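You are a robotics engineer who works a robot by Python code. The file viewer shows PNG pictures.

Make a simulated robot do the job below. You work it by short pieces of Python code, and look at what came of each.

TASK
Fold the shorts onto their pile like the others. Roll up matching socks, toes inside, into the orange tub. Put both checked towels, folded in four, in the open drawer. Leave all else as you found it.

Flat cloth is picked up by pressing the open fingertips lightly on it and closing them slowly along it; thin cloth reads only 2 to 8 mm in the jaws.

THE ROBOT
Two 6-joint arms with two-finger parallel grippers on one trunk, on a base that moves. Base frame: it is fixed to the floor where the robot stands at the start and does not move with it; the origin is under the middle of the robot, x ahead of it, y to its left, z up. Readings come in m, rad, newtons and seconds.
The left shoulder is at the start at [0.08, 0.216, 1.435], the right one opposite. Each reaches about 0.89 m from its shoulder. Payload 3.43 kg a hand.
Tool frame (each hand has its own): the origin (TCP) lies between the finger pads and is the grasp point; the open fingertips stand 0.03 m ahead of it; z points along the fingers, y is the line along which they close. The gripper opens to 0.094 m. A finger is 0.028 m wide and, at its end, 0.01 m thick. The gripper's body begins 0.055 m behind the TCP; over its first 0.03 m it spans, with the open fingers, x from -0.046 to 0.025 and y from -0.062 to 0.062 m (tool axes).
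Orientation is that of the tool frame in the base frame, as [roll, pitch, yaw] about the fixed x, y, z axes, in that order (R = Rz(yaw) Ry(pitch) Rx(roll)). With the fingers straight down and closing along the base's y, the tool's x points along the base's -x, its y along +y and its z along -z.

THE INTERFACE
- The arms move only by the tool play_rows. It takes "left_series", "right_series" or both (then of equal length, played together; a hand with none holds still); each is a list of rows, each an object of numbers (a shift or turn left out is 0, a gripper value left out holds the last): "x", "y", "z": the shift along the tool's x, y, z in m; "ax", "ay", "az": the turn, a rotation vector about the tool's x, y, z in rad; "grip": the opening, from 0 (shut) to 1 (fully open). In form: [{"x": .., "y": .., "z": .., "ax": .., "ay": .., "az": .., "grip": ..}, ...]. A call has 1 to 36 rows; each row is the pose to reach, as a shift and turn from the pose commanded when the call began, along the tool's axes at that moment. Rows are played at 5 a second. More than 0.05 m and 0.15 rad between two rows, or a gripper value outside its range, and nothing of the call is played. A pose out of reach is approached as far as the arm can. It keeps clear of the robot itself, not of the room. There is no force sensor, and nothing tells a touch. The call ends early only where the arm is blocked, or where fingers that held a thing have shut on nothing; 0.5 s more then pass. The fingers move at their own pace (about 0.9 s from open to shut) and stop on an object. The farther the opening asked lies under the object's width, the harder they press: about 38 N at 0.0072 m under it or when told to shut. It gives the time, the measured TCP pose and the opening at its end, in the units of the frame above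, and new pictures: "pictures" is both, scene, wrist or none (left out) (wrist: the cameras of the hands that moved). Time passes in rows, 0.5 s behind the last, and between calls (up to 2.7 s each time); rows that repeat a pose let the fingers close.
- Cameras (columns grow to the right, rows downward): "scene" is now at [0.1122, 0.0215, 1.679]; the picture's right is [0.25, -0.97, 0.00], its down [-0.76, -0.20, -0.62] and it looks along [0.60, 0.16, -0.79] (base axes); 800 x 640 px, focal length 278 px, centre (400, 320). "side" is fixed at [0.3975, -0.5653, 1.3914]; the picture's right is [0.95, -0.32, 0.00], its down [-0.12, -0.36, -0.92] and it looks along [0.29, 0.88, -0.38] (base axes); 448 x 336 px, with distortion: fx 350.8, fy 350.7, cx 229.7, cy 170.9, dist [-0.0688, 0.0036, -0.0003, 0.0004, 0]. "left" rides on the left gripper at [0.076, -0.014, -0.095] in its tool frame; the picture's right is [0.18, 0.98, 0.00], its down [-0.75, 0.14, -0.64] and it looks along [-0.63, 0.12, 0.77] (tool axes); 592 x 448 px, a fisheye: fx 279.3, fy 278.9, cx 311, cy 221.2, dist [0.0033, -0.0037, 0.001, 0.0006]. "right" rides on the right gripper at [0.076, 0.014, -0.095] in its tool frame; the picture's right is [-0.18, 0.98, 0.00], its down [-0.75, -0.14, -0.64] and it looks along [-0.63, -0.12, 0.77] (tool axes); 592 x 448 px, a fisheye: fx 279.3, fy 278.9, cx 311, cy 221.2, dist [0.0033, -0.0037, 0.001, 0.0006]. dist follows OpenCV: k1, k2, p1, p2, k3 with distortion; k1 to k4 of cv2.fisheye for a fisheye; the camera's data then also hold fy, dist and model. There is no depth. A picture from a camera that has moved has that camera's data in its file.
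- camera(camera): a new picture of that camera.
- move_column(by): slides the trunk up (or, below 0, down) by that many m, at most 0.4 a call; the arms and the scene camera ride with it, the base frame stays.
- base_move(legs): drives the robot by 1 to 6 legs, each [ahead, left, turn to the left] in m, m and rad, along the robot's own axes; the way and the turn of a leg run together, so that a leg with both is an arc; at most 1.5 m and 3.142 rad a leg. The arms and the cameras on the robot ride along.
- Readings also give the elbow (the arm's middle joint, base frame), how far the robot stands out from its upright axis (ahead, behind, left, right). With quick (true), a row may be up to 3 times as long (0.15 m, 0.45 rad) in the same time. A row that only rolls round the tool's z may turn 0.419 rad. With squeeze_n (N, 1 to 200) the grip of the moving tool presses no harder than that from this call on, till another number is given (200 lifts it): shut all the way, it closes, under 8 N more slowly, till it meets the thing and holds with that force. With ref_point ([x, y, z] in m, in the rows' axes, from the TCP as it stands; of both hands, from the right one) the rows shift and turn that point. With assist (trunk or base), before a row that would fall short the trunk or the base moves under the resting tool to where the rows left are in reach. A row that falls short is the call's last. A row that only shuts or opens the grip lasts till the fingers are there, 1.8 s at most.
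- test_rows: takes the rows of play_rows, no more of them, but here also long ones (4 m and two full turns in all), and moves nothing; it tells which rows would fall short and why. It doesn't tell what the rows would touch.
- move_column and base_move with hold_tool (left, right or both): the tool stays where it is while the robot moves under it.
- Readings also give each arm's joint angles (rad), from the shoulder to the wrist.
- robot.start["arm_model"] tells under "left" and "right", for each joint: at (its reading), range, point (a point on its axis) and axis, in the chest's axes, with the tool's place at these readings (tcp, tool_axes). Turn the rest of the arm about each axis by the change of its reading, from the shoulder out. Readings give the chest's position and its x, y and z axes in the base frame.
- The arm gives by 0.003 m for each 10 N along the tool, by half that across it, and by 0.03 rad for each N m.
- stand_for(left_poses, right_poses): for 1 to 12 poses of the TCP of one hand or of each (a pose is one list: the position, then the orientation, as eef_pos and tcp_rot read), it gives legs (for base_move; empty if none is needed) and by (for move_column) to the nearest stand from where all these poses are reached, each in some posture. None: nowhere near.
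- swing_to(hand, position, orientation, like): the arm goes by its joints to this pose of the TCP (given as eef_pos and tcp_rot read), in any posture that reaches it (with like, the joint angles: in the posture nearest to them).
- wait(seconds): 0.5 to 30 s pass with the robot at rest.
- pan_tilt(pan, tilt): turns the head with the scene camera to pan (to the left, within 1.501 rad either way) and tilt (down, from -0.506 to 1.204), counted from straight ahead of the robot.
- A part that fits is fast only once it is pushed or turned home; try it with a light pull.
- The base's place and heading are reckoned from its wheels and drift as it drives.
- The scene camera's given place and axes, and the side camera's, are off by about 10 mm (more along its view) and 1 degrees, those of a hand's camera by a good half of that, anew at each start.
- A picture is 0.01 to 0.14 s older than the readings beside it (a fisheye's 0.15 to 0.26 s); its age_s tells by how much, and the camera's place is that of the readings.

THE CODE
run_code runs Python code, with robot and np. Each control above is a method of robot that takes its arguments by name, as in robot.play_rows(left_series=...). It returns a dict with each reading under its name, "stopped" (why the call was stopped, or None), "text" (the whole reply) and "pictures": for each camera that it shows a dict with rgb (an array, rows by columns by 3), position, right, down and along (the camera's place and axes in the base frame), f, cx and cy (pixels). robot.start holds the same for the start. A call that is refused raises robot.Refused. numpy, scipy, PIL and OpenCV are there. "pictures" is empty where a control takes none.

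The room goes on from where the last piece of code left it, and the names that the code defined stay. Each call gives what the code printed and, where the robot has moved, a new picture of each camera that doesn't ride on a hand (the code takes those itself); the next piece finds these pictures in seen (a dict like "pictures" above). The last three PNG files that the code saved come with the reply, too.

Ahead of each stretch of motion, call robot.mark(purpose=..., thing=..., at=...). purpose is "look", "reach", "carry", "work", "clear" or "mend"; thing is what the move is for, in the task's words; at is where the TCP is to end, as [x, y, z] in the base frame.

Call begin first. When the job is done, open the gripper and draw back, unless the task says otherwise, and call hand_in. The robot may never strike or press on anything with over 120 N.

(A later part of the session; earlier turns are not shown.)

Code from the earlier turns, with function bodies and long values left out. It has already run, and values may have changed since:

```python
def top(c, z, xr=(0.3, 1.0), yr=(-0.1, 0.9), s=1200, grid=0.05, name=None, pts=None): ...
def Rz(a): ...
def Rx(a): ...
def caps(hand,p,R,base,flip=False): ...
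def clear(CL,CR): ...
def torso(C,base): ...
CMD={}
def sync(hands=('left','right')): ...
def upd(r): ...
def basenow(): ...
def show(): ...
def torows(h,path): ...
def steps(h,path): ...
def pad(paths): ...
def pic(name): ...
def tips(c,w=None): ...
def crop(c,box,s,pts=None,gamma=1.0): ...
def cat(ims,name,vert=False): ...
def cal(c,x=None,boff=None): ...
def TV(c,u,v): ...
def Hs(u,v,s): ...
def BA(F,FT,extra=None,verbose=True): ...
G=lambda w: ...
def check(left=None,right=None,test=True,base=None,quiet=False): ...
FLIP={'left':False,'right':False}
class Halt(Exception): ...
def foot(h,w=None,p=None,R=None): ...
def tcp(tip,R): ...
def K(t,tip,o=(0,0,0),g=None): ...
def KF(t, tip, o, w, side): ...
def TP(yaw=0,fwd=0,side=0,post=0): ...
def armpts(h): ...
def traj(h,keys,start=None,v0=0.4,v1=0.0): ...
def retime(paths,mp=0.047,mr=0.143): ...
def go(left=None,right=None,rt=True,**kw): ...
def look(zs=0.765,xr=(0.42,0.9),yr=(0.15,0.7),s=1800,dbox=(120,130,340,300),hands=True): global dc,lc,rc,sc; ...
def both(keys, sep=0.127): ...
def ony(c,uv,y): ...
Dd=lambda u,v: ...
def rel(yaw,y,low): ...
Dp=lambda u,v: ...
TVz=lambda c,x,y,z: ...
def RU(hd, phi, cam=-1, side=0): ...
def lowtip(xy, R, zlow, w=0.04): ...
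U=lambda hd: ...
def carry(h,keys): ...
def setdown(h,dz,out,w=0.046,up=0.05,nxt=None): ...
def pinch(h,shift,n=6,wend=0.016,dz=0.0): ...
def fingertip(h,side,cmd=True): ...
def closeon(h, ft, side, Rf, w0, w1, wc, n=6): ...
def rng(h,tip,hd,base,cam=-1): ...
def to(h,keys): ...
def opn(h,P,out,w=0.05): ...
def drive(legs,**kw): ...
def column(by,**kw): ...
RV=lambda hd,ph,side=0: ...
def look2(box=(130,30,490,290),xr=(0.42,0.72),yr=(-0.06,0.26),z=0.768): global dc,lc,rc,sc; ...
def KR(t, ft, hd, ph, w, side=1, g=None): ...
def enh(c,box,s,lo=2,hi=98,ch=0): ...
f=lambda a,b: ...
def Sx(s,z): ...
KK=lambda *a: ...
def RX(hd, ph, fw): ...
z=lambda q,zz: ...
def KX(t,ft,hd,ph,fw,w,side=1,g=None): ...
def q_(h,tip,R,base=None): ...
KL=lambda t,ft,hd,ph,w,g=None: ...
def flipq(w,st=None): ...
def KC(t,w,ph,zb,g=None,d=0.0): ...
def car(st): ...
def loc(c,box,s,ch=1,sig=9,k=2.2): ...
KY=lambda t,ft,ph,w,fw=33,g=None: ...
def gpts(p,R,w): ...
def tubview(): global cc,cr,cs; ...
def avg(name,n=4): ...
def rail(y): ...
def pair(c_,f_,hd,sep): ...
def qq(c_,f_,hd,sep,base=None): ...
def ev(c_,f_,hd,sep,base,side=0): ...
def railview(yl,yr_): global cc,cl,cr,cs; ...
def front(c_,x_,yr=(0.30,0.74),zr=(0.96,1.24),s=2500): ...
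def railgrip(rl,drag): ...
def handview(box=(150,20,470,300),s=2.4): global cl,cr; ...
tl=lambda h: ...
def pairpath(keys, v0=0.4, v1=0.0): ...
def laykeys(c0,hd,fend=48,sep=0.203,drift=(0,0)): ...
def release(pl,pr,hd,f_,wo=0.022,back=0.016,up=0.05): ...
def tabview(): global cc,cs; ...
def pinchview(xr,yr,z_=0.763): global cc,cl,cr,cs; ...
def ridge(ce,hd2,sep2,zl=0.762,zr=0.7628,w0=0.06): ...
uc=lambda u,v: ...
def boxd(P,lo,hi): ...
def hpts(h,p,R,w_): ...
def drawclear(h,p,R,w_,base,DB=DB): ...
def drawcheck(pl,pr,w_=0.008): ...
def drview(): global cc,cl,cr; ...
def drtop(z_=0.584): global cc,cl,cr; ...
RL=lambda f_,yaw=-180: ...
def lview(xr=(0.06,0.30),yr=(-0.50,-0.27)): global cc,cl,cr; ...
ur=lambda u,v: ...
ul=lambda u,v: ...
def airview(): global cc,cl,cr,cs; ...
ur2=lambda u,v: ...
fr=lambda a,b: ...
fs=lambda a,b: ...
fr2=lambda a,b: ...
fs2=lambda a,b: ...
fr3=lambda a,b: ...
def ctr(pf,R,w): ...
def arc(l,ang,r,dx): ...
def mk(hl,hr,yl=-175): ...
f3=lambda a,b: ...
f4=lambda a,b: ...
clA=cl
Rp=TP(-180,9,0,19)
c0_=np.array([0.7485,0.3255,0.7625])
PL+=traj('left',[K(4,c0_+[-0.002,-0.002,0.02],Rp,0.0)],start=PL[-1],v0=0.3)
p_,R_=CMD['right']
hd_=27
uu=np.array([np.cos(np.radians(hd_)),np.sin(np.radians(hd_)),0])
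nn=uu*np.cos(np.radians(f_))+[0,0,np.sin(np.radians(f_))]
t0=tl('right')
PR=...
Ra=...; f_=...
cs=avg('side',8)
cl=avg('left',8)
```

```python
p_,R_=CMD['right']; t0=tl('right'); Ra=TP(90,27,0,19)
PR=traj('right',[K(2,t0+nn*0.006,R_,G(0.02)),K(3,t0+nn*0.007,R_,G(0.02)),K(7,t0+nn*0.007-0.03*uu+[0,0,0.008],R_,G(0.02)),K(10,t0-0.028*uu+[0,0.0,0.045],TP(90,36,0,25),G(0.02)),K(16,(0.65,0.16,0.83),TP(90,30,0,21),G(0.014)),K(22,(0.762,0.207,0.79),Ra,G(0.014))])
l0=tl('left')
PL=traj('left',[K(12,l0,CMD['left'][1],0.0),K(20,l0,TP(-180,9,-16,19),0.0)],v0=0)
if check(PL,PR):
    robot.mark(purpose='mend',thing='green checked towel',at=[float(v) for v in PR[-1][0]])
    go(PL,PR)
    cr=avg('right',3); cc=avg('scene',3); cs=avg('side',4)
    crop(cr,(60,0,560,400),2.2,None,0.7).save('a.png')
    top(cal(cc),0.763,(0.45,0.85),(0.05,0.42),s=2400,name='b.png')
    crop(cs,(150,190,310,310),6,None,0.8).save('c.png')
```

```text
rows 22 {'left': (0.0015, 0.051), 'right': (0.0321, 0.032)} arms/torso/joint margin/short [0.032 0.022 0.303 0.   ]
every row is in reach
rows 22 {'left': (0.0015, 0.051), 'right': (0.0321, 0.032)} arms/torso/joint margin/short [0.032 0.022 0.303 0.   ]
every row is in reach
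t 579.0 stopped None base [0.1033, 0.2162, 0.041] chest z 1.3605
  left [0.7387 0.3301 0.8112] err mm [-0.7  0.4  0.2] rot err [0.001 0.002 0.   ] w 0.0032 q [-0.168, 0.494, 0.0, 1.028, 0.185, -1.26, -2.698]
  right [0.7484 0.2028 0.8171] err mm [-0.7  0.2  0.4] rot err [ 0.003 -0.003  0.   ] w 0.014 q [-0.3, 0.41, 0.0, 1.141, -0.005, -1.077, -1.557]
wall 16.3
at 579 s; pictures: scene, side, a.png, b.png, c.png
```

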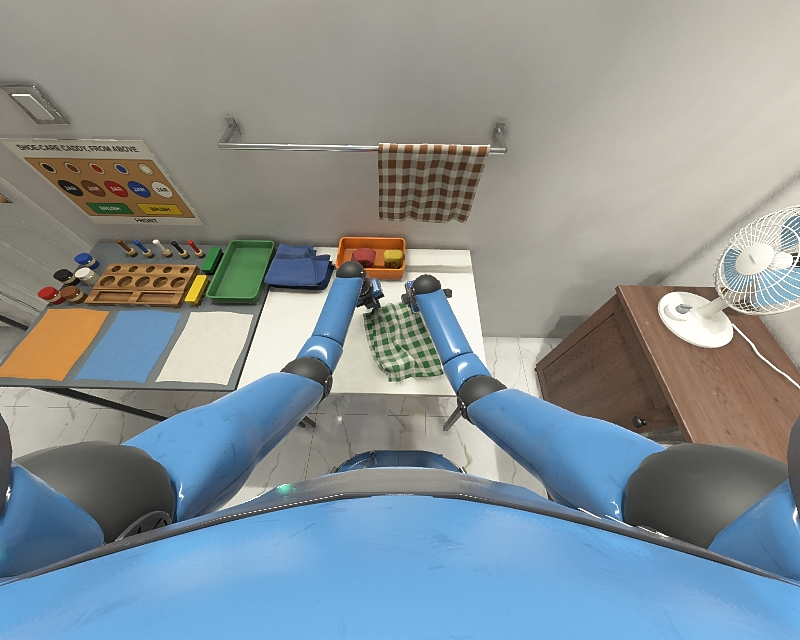

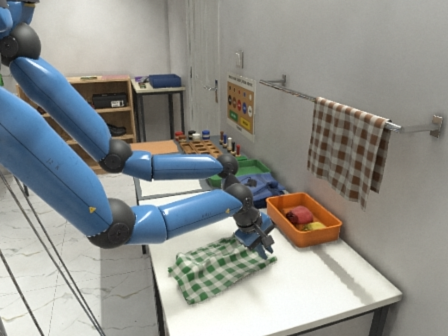

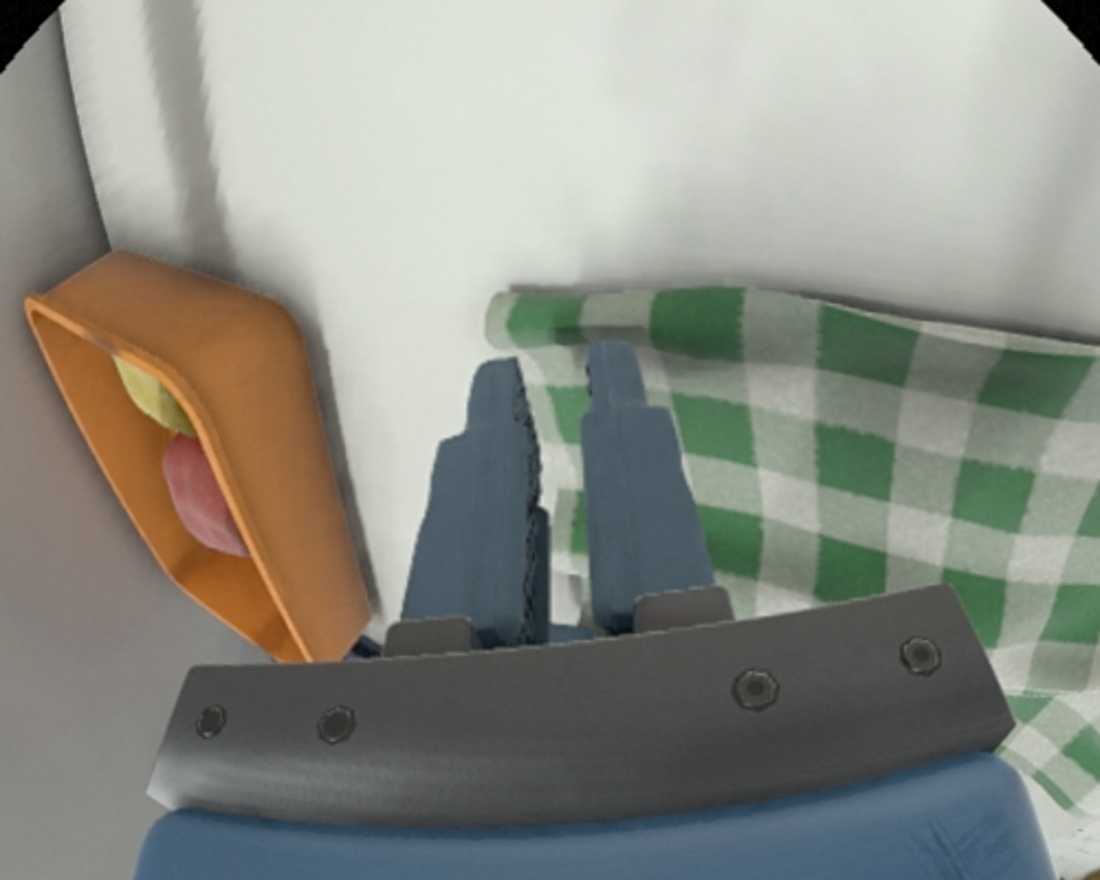

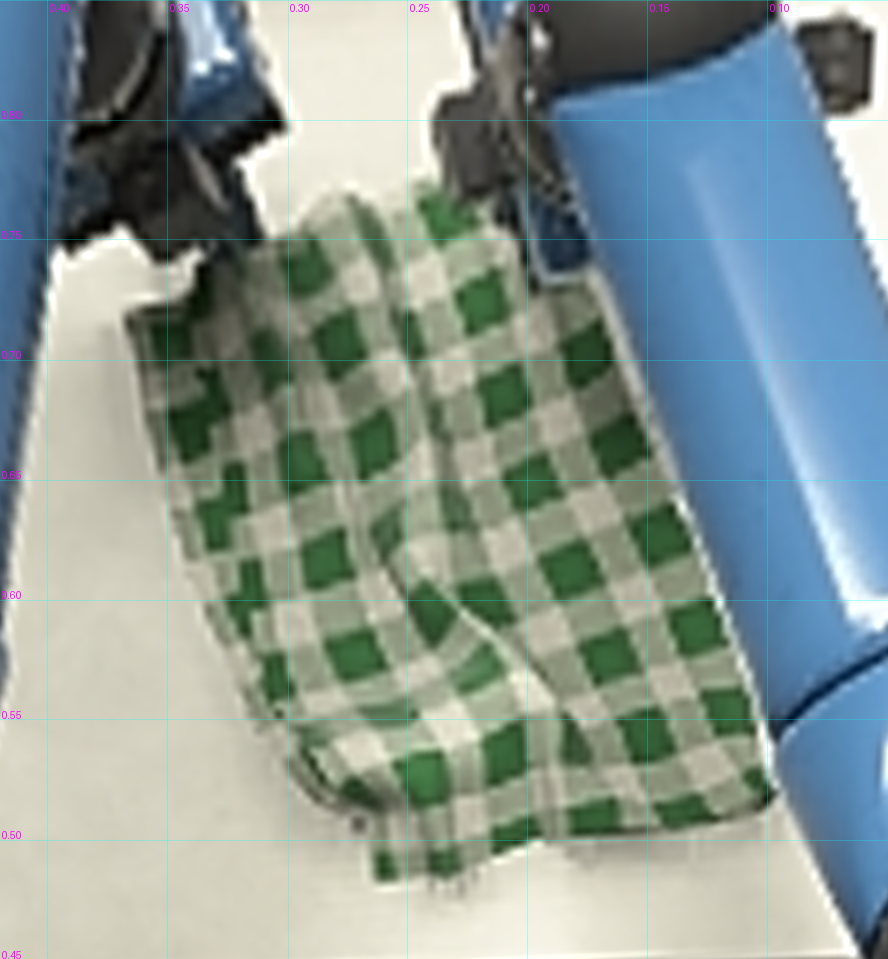

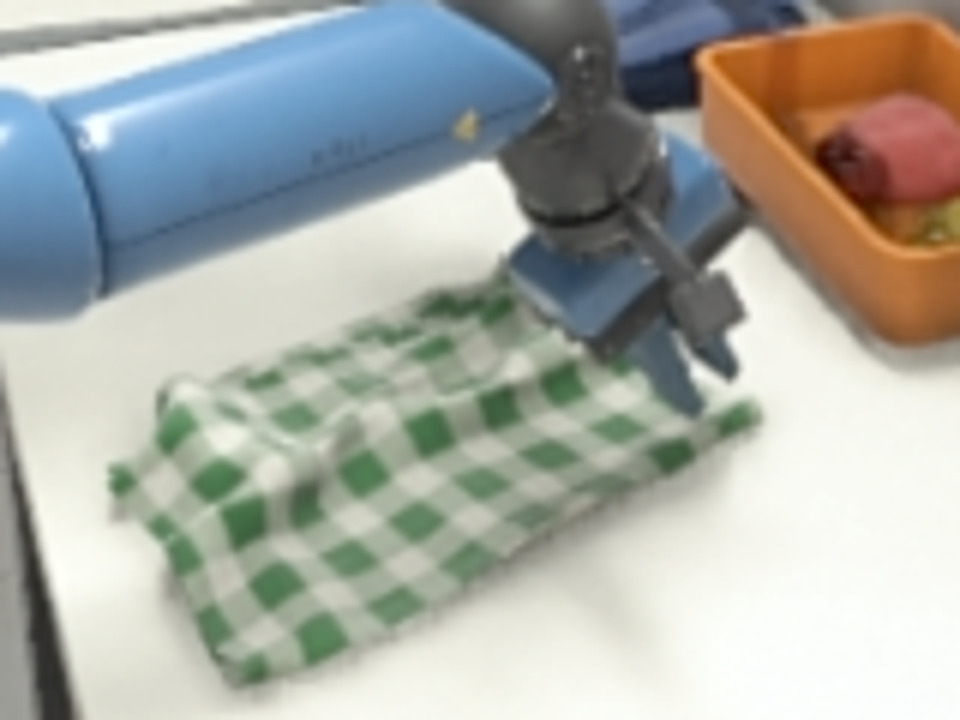

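```python
Ra=CMD['right'][1]; u_=Rz(np.radians(19))@np.array([0,1,0.]); l0=tl('left'); Rl_=CMD['left'][1]
PR=traj('right',[K(5,(0.773,0.213,0.7662),Ra,G(0.014))])
PL=traj('left',[K(6,l0,Rl_,0.0),K(12,l0+u_*0.026+[0,0,-0.002],Rl_,0.0)],v0=0)
robot.mark(purpose='mend',thing='green checked towel',at=[float(v) for v in PL[-1][0]])
go(PL,PR)
cl=avg('left',5); cc=avg('scene',3); cs=avg('side',4)
crop(cl,(160,60,520,280),3.2,None,0.7).save('a.png')
top(cal(cc),0.763,(0.45,0.85),(0.05,0.42),s=2400,name='b.png')
```

```text
rows 12 {'left': (0.0063, 0.0), 'right': (0.0074, 0.0)} arms/torso/joint margin/short [0.029 0.116 0.259 0.   ]
every row is in reach
t 582.6 stopped None base [0.1033, 0.2162, 0.041] chest z 1.3605
  left [0.7307 0.354  0.8094] err mm [-0.2 -0.3  0.4] rot err [ 0.    -0.001  0.002] w 0.002 q [-0.122, 0.457, 0.0, 1.08, 0.197, -1.281, -2.74]
  right [0.7601 0.2096 0.7964] err mm [-0.   1.   3.5] rot err [ 0.004 -0.006  0.002] w 0.014 q [-0.304, 0.471, 0.0, 0.974, -0.005, -0.969, -1.553]
wall 11.8
at 583 s; pictures: scene, side, a.png, b.png
```

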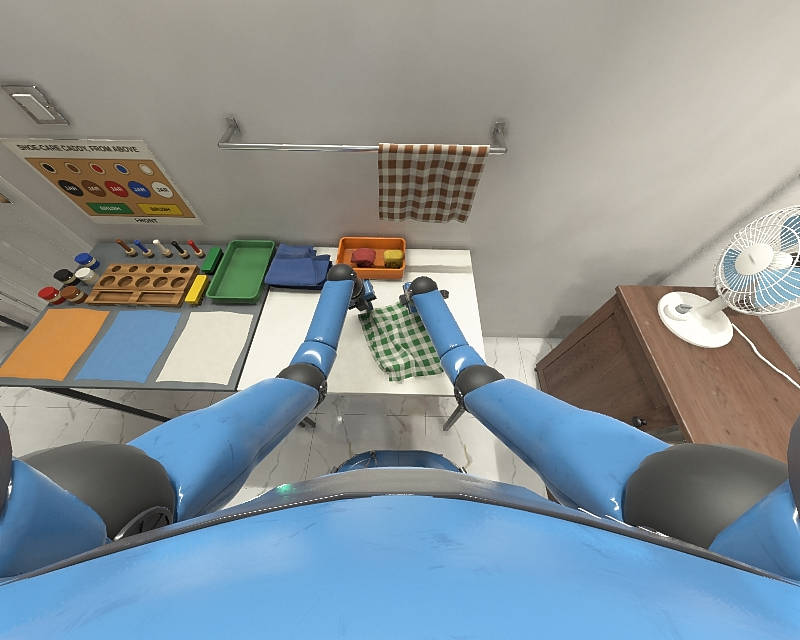

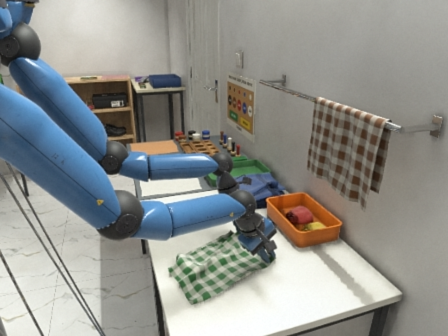

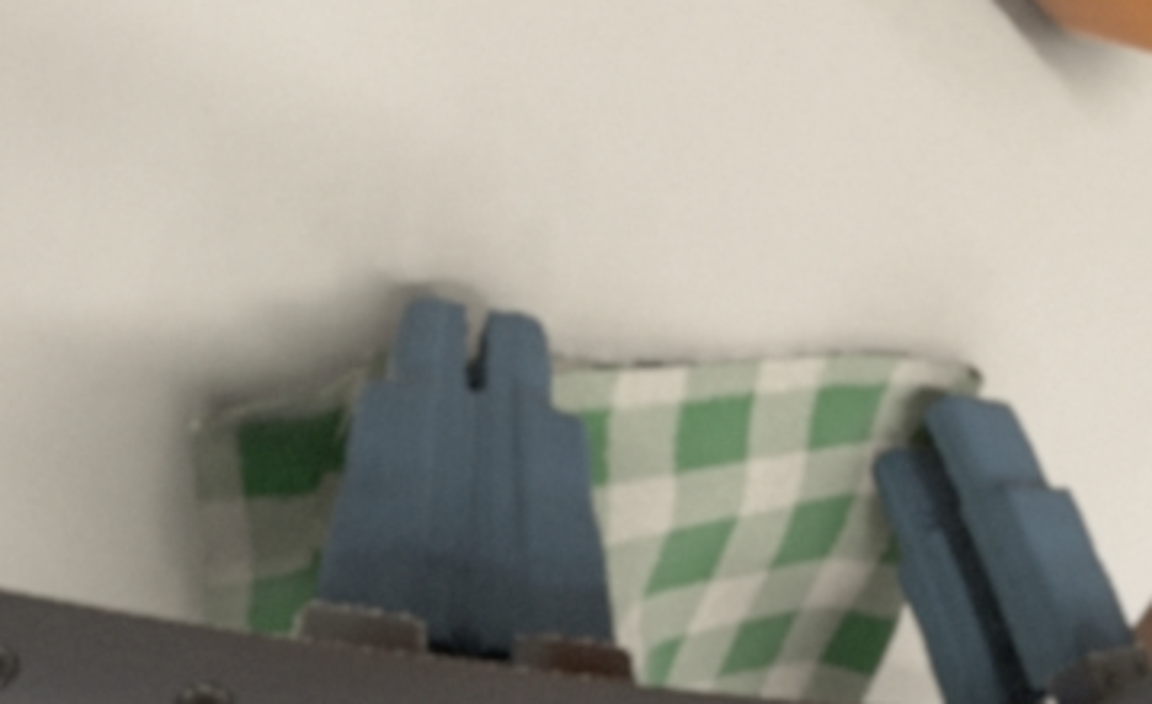

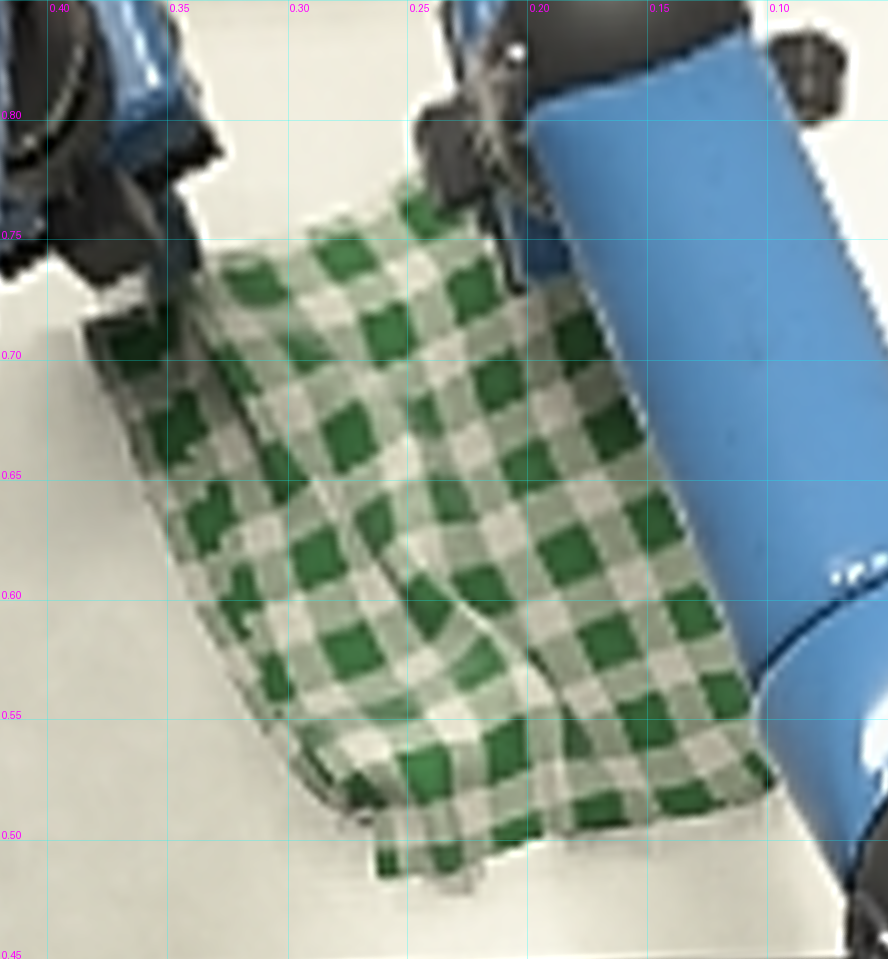

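```python
l0=tl('left')
PL=traj('left',[K(5,l0+u_*0.016+[0,0,0.0],Rl_,0.0)],v0=0.5)
robot.mark(purpose='mend',thing='green checked towel',at=[float(v) for v in PL[-1][0]])
go(left=PL)
cl=avg('left',5); cc=avg('scene',3); cs=avg('side',4)
crop(cl,(160,60,520,280),3.2,None,0.6).save('a.png')
top(cal(cc),0.763,(0.45,0.85),(0.05,0.42),s=2400,name='b.png')
```

```text
rows 5 {'left': (0.0044, 0.0)} arms/torso/joint margin/short [0.058 0.143 0.232 0.   ]
every row is in reach
t 584.1 stopped None base [0.1033, 0.2161, 0.041] chest z 1.3605
  left [0.7262 0.3676 0.8091] err mm [ 0.5 -1.8  0.1] rot err [-0.006 -0.004  0.003] w 0.002 q [-0.093, 0.436, 0.0, 1.112, 0.209, -1.295, -2.768]
  right [0.76   0.2103 0.7964] err mm [-0.1  1.7  3.5] rot err [ 0.007 -0.005  0.001] w 0.0138 q [-0.305, 0.471, 0.0, 0.974, -0.002, -0.967, -1.553]
wall 5.1
at 584 s; pictures: scene, side, a.png, b.png
```

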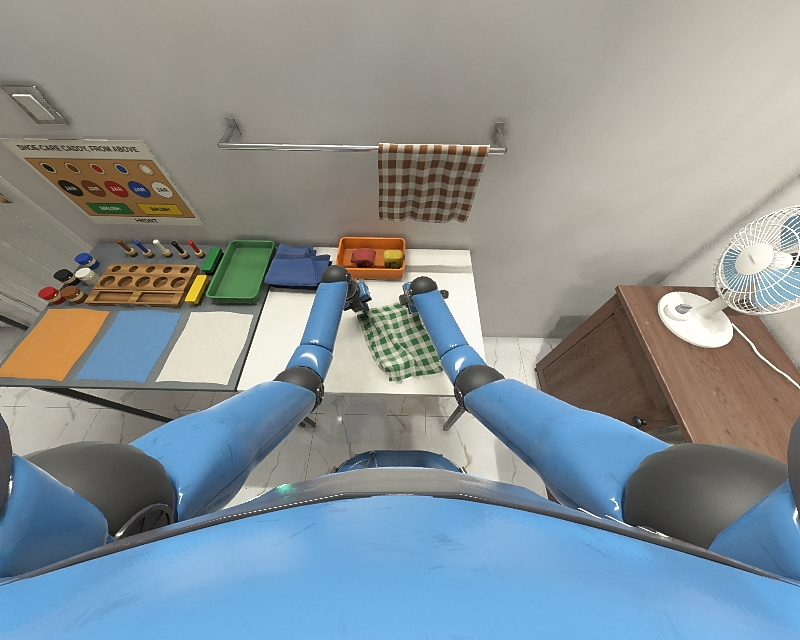

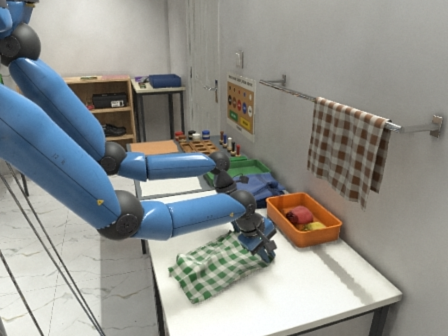

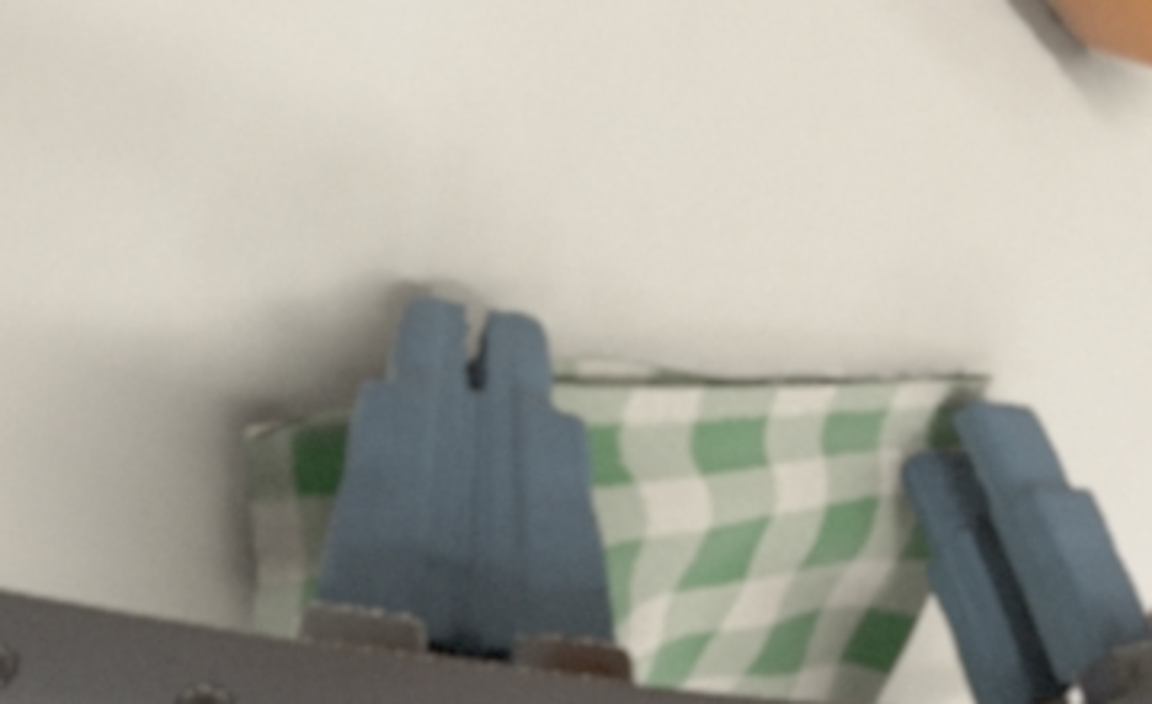

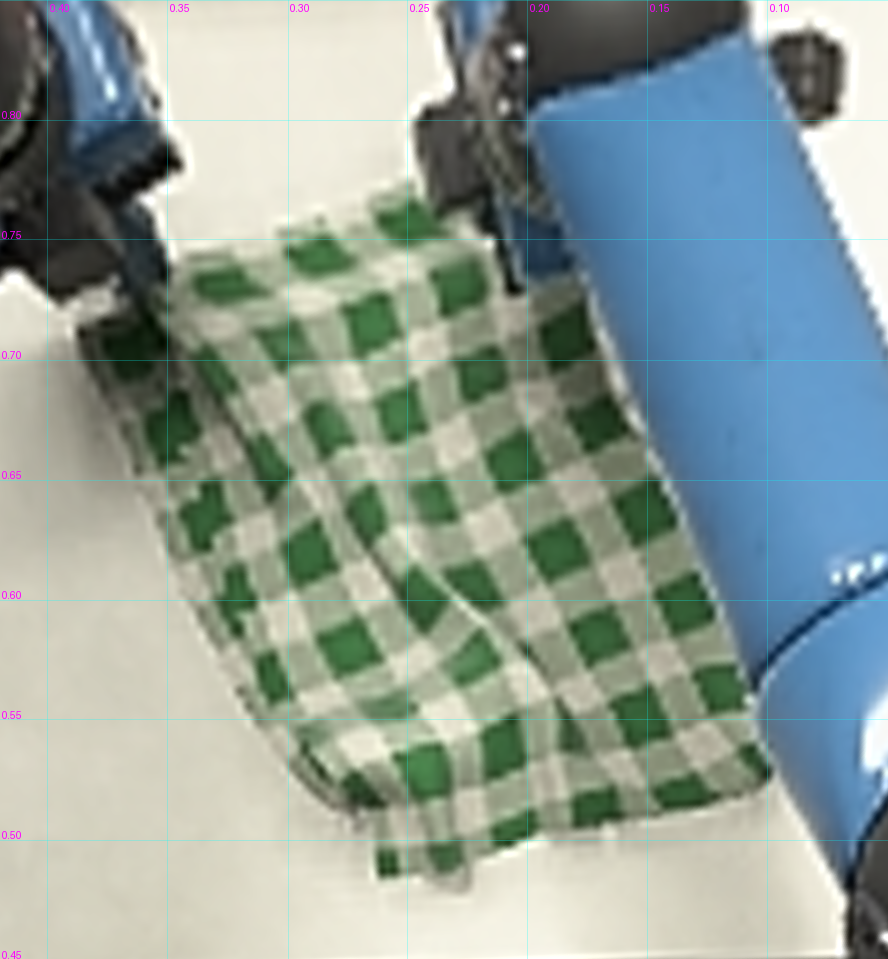

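```python
l0=tl('left'); Rp=TP(-180,9,0,19); c0_=np.r_[(l0-u_*0.006)[:2],0.7652]
PL=traj('left',[K(4,c0_,Rp,0.0)])
for w_ in (0.014,0.02,0.026,0.026): PL.append((tcp(c0_+u_*(w_-0.003)/2,Rp),Rp,G(w_)))
c1_=c0_+u_*0.0115
PL+=traj('left',[K(3,c1_+[0,0,0.022],Rp,G(0.03)),K(8,c1_+[-0.02,0.03,0.065],TP(-160,10,0,19),G(0.04))],start=PL[-1],v0=0.3)
r0=tl('right'); Ra=CMD['right'][1]
PR=traj('right',[K(9,r0,Ra,G(0.014)),K(12,r0+[-0.003,-0.002,0.025],Ra,G(0.02)),K(16,r0+[-0.03,-0.04,0.06],TP(90,18,0,19),G(0.04))],v0=0)
robot.mark(purpose='mend',thing='green checked towel',at=[float(v) for v in PL[-1][0]])
go(PL,PR)
cl=avg('left',5); cc=avg('scene',3); cs=avg('side',4)
crop(cl,(160,60,560,330),2.8,None,0.6).save('a.png')
top(cal(cc),0.763,(0.45,0.85),(0.05,0.42),s=2400,name='b.png')
crop(cs,(150,190,310,310),6,None,0.8).save('c.png')
```

```text
rows 16 {'left': (0.0152, 0.104), 'right': (0.0191, 0.054)} arms/torso/joint margin/short [0.035 0.119 0.262 0.   ]
every row is in reach
t 587.9 stopped None base [0.1033, 0.2162, 0.041] chest z 1.3605
  left [0.7066 0.3965 0.8596] err mm [ 0.5 -0.2 -0.1] rot err [-0.001  0.001  0.   ] w 0.0408 q [-0.145, 0.419, 0.0, 1.321, -0.072, -1.581, -2.365]
  right [0.7333 0.1698 0.8549] err mm [-0.9 -0.2  0.2] rot err [0.003 0.003 0.002] w 0.0405 q [-0.248, 0.419, 0.0, 1.286, 0.016, -1.391, -1.613]
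wall 9.5
at 588 s; pictures: scene, side, a.png, b.png, c.png
```

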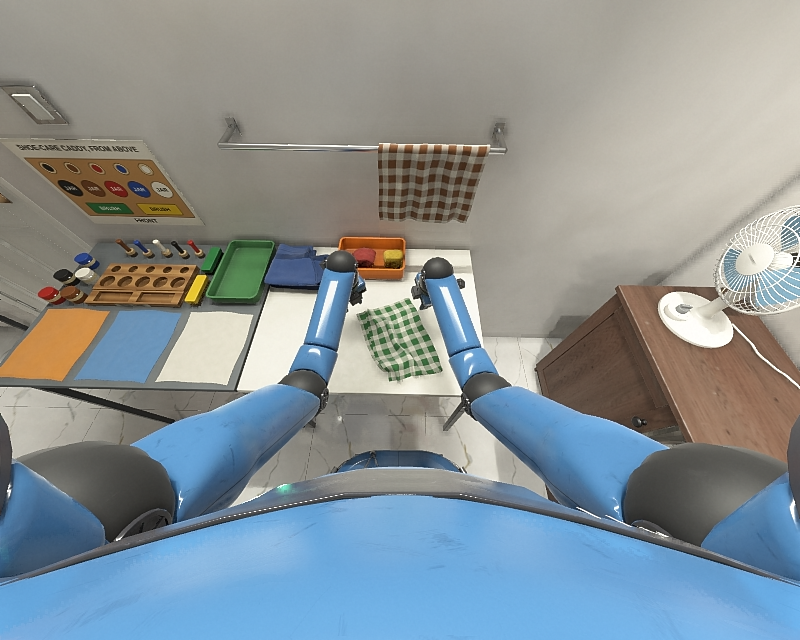

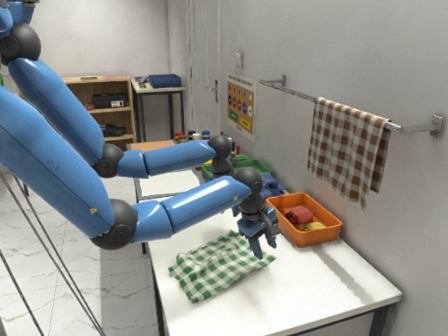

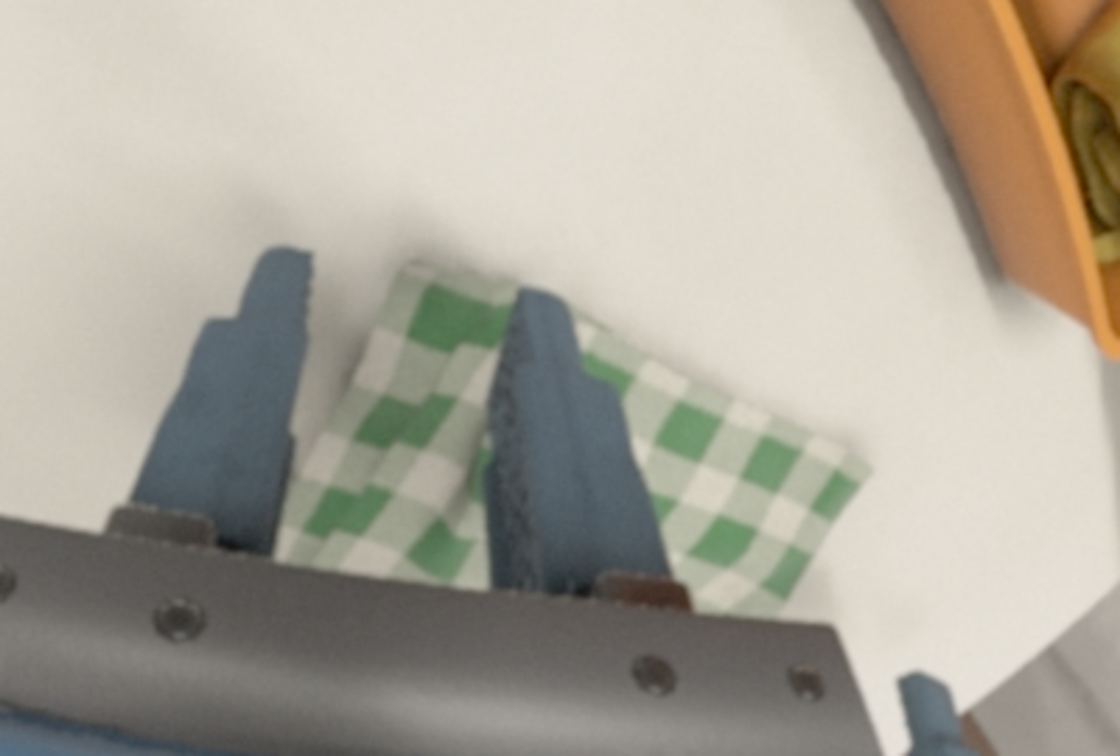

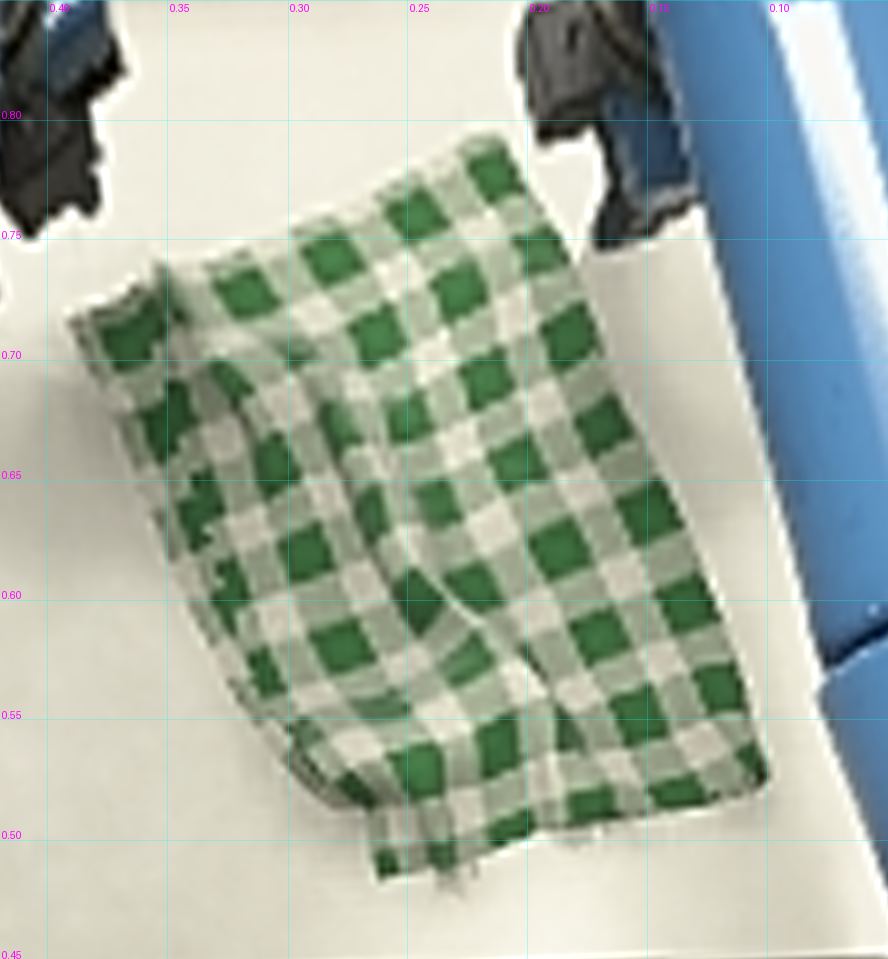

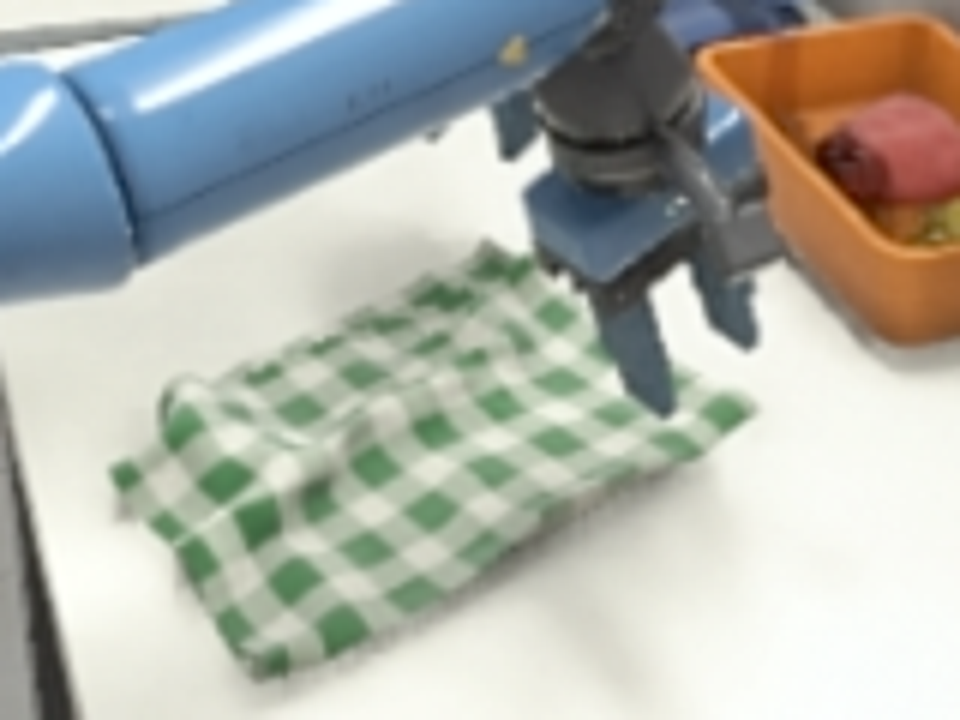

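```python
ce=np.array([0.620,0.2435,0.0]); hd2=23.7; sep2=0.127
P_=pair(ce+[0,0,0.80],0,hd2,sep2)
PL=traj('left',[K(10,P_['left'][0],P_['left'][1],G(0.055))]); PR=traj('right',[K(10,P_['right'][0],P_['right'][1],G(0.055))])
robot.mark(purpose='reach',thing='green checked towel',at=[float(v) for v in PL[-1][0]])
go(PL,PR)
cl=avg('left',3); cr=avg('right',3)
pts=[P_[h][0]+s_*0.0275*Rz(np.radians(hd2))[:,0] for h in P_ for s_ in(-1,0,1)]
top(cal(cl),0.763,(0.46,0.78),(0.2,0.42),s=3200,grid=0.02,name='a.png',pts=pts)
top(cal(cr),0.763,(0.48,0.82),(0.08,0.30),s=3200,grid=0.02,name='b.png',pts=pts)
```

```text
rows 12 {'left': (0.0149, 0.133), 'right': (0.0093, 0.032)} arms/torso/joint margin/short [0.017 0.069 0.264 0.   ]
every row is in reach
t 590.7 stopped None base [0.1033, 0.2162, 0.041] chest z 1.3605
  left [0.5947 0.3011 0.8297] err mm [ 0.2 -0.5 -0.3] rot err [0.004 0.002 0.004] w 0.0548 q [-0.356, 0.241, 0.0, 1.501, -0.003, -1.745, -0.843]
  right [0.6444 0.1852 0.8302] err mm [-1.1 -0.2  0.2] rot err [-0.    -0.004 -0.002] w 0.0535 q [-0.337, 0.367, 0.0, 1.319, -0.003, -1.682, -1.6]
wall 2.4
at 591 s; pictures: scene, side, a.png, b.png
```

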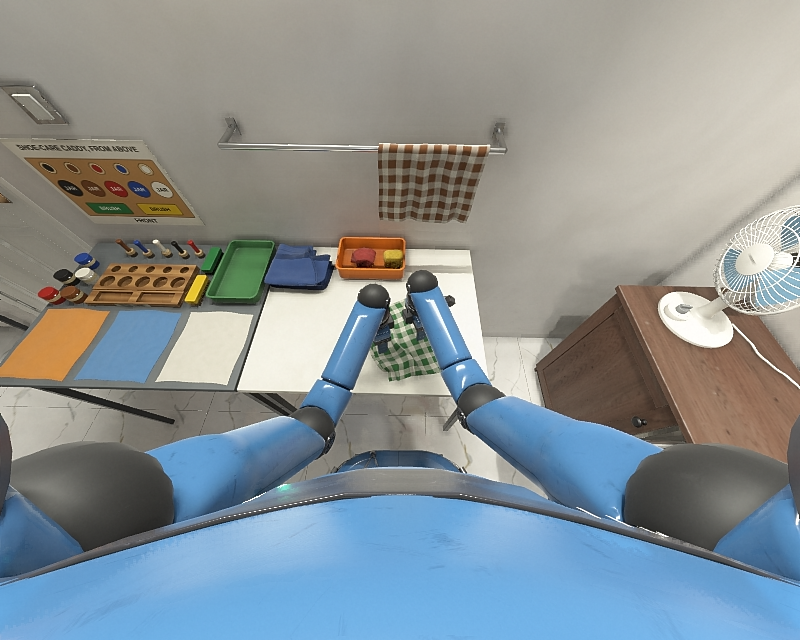

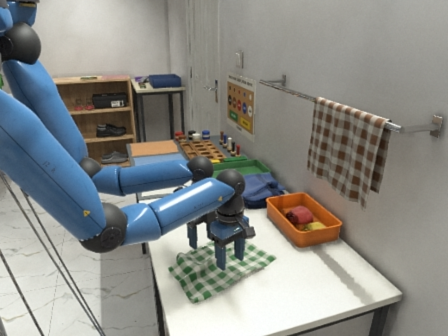

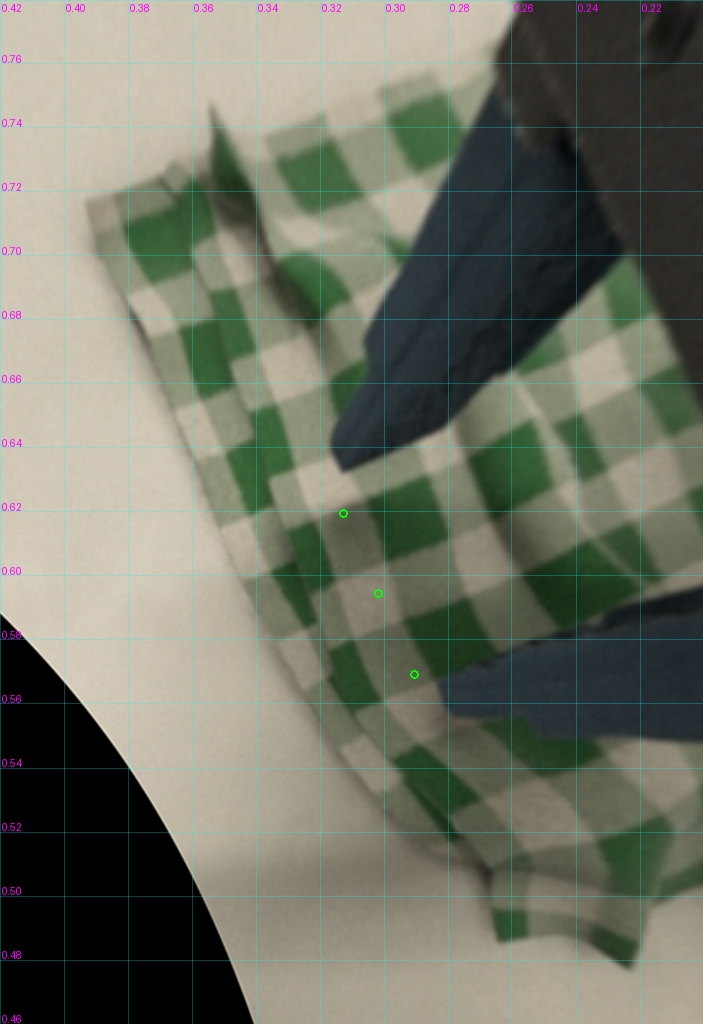

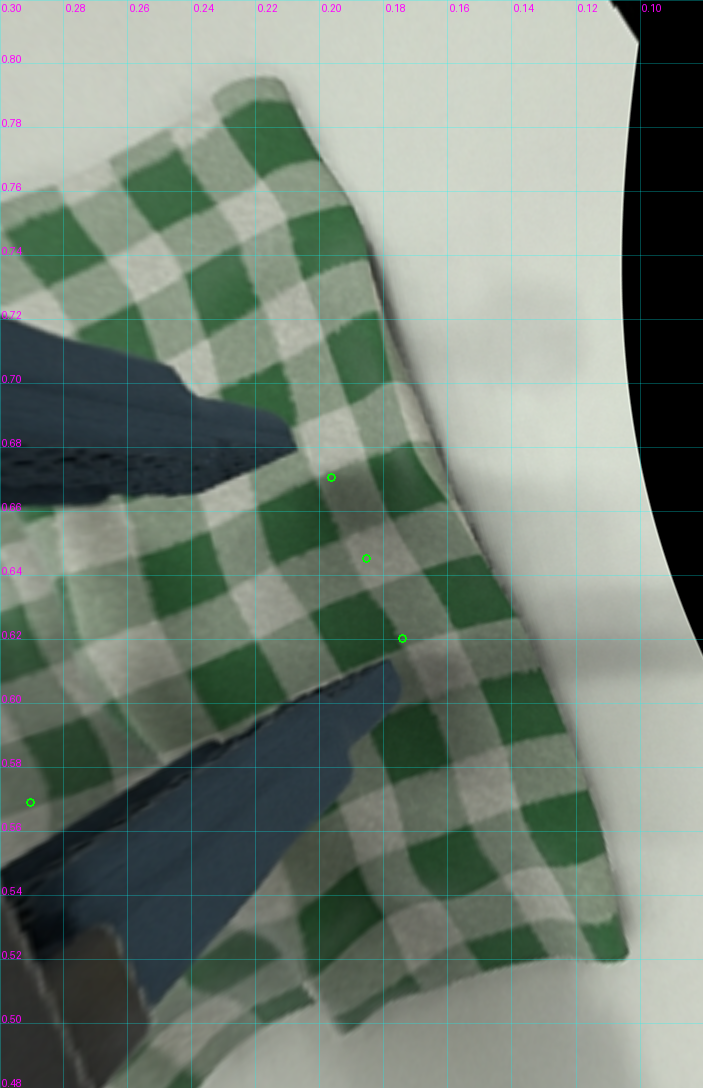

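```python
PL,PR=ridge(ce,hd2,sep2,0.762,0.7625,w0=0.055)
ks={'left':[],'right':[]}
for t,c_,f_,hd,sep in [(5,(0.620,0.2435,0.82),3,23.7,0.130),(10,(0.63,0.235,0.885),14,16,0.133),(16,(0.65,0.225,0.94),30,4,0.135)]:
    P_=pair(c_,f_,hd,sep)
    for h in ks: ks[h].append(K(t,P_[h][0],P_[h][1],0.0))
PL+=traj('left',ks['left'],start=PL[-1],v0=0.3); PR+=traj('right',ks['right'],start=PR[-1],v0=0.3)
robot.mark(purpose='work',thing='green checked towel',at=[float(v) for v in PL[-1][0]])
go(PL,PR,squeeze_n=200)
cr=avg('right',2); cs=avg('side',4); cl=avg('left',2); cc=avg('scene',3)
cat([crop(cl,(0,0,592,448),1.5,None,0.7),crop(cr,(0,0,592,448),1.5,None,0.7)],'a.png')
crop(cs,(180,170,290,290),8,None,0.8).save('b.png')
crop(cc,(350,260,460,370),9,None,0.8).save('c.png')
```

```text
rows 29 {'left': (0.0143, 0.077), 'right': (0.0142, 0.077)} arms/torso/joint margin/short [0.017 0.047 0.191 0.   ]
every row is in reach
t 600.0 stopped None base [0.1033, 0.2162, 0.041] chest z 1.3605
  left [0.631  0.291  0.9655] err mm [ 0.7 -0.3 -0.5] rot err [ 0.    -0.005 -0.002] w 0.0107 q [-0.45, 0.159, 0.0, 1.962, -0.234, -1.639, -1.169]
  right [0.6391 0.1572 0.9665] err mm [-0.6  0.6  0.5] rot err [-0.     0.003  0.002] w 0.0083 q [-0.356, 0.133, 0.0, 2.002, -0.162, -1.637, -1.295]
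wall 44.0
at 601 s; pictures: scene, side, a.png, b.png, c.png
```

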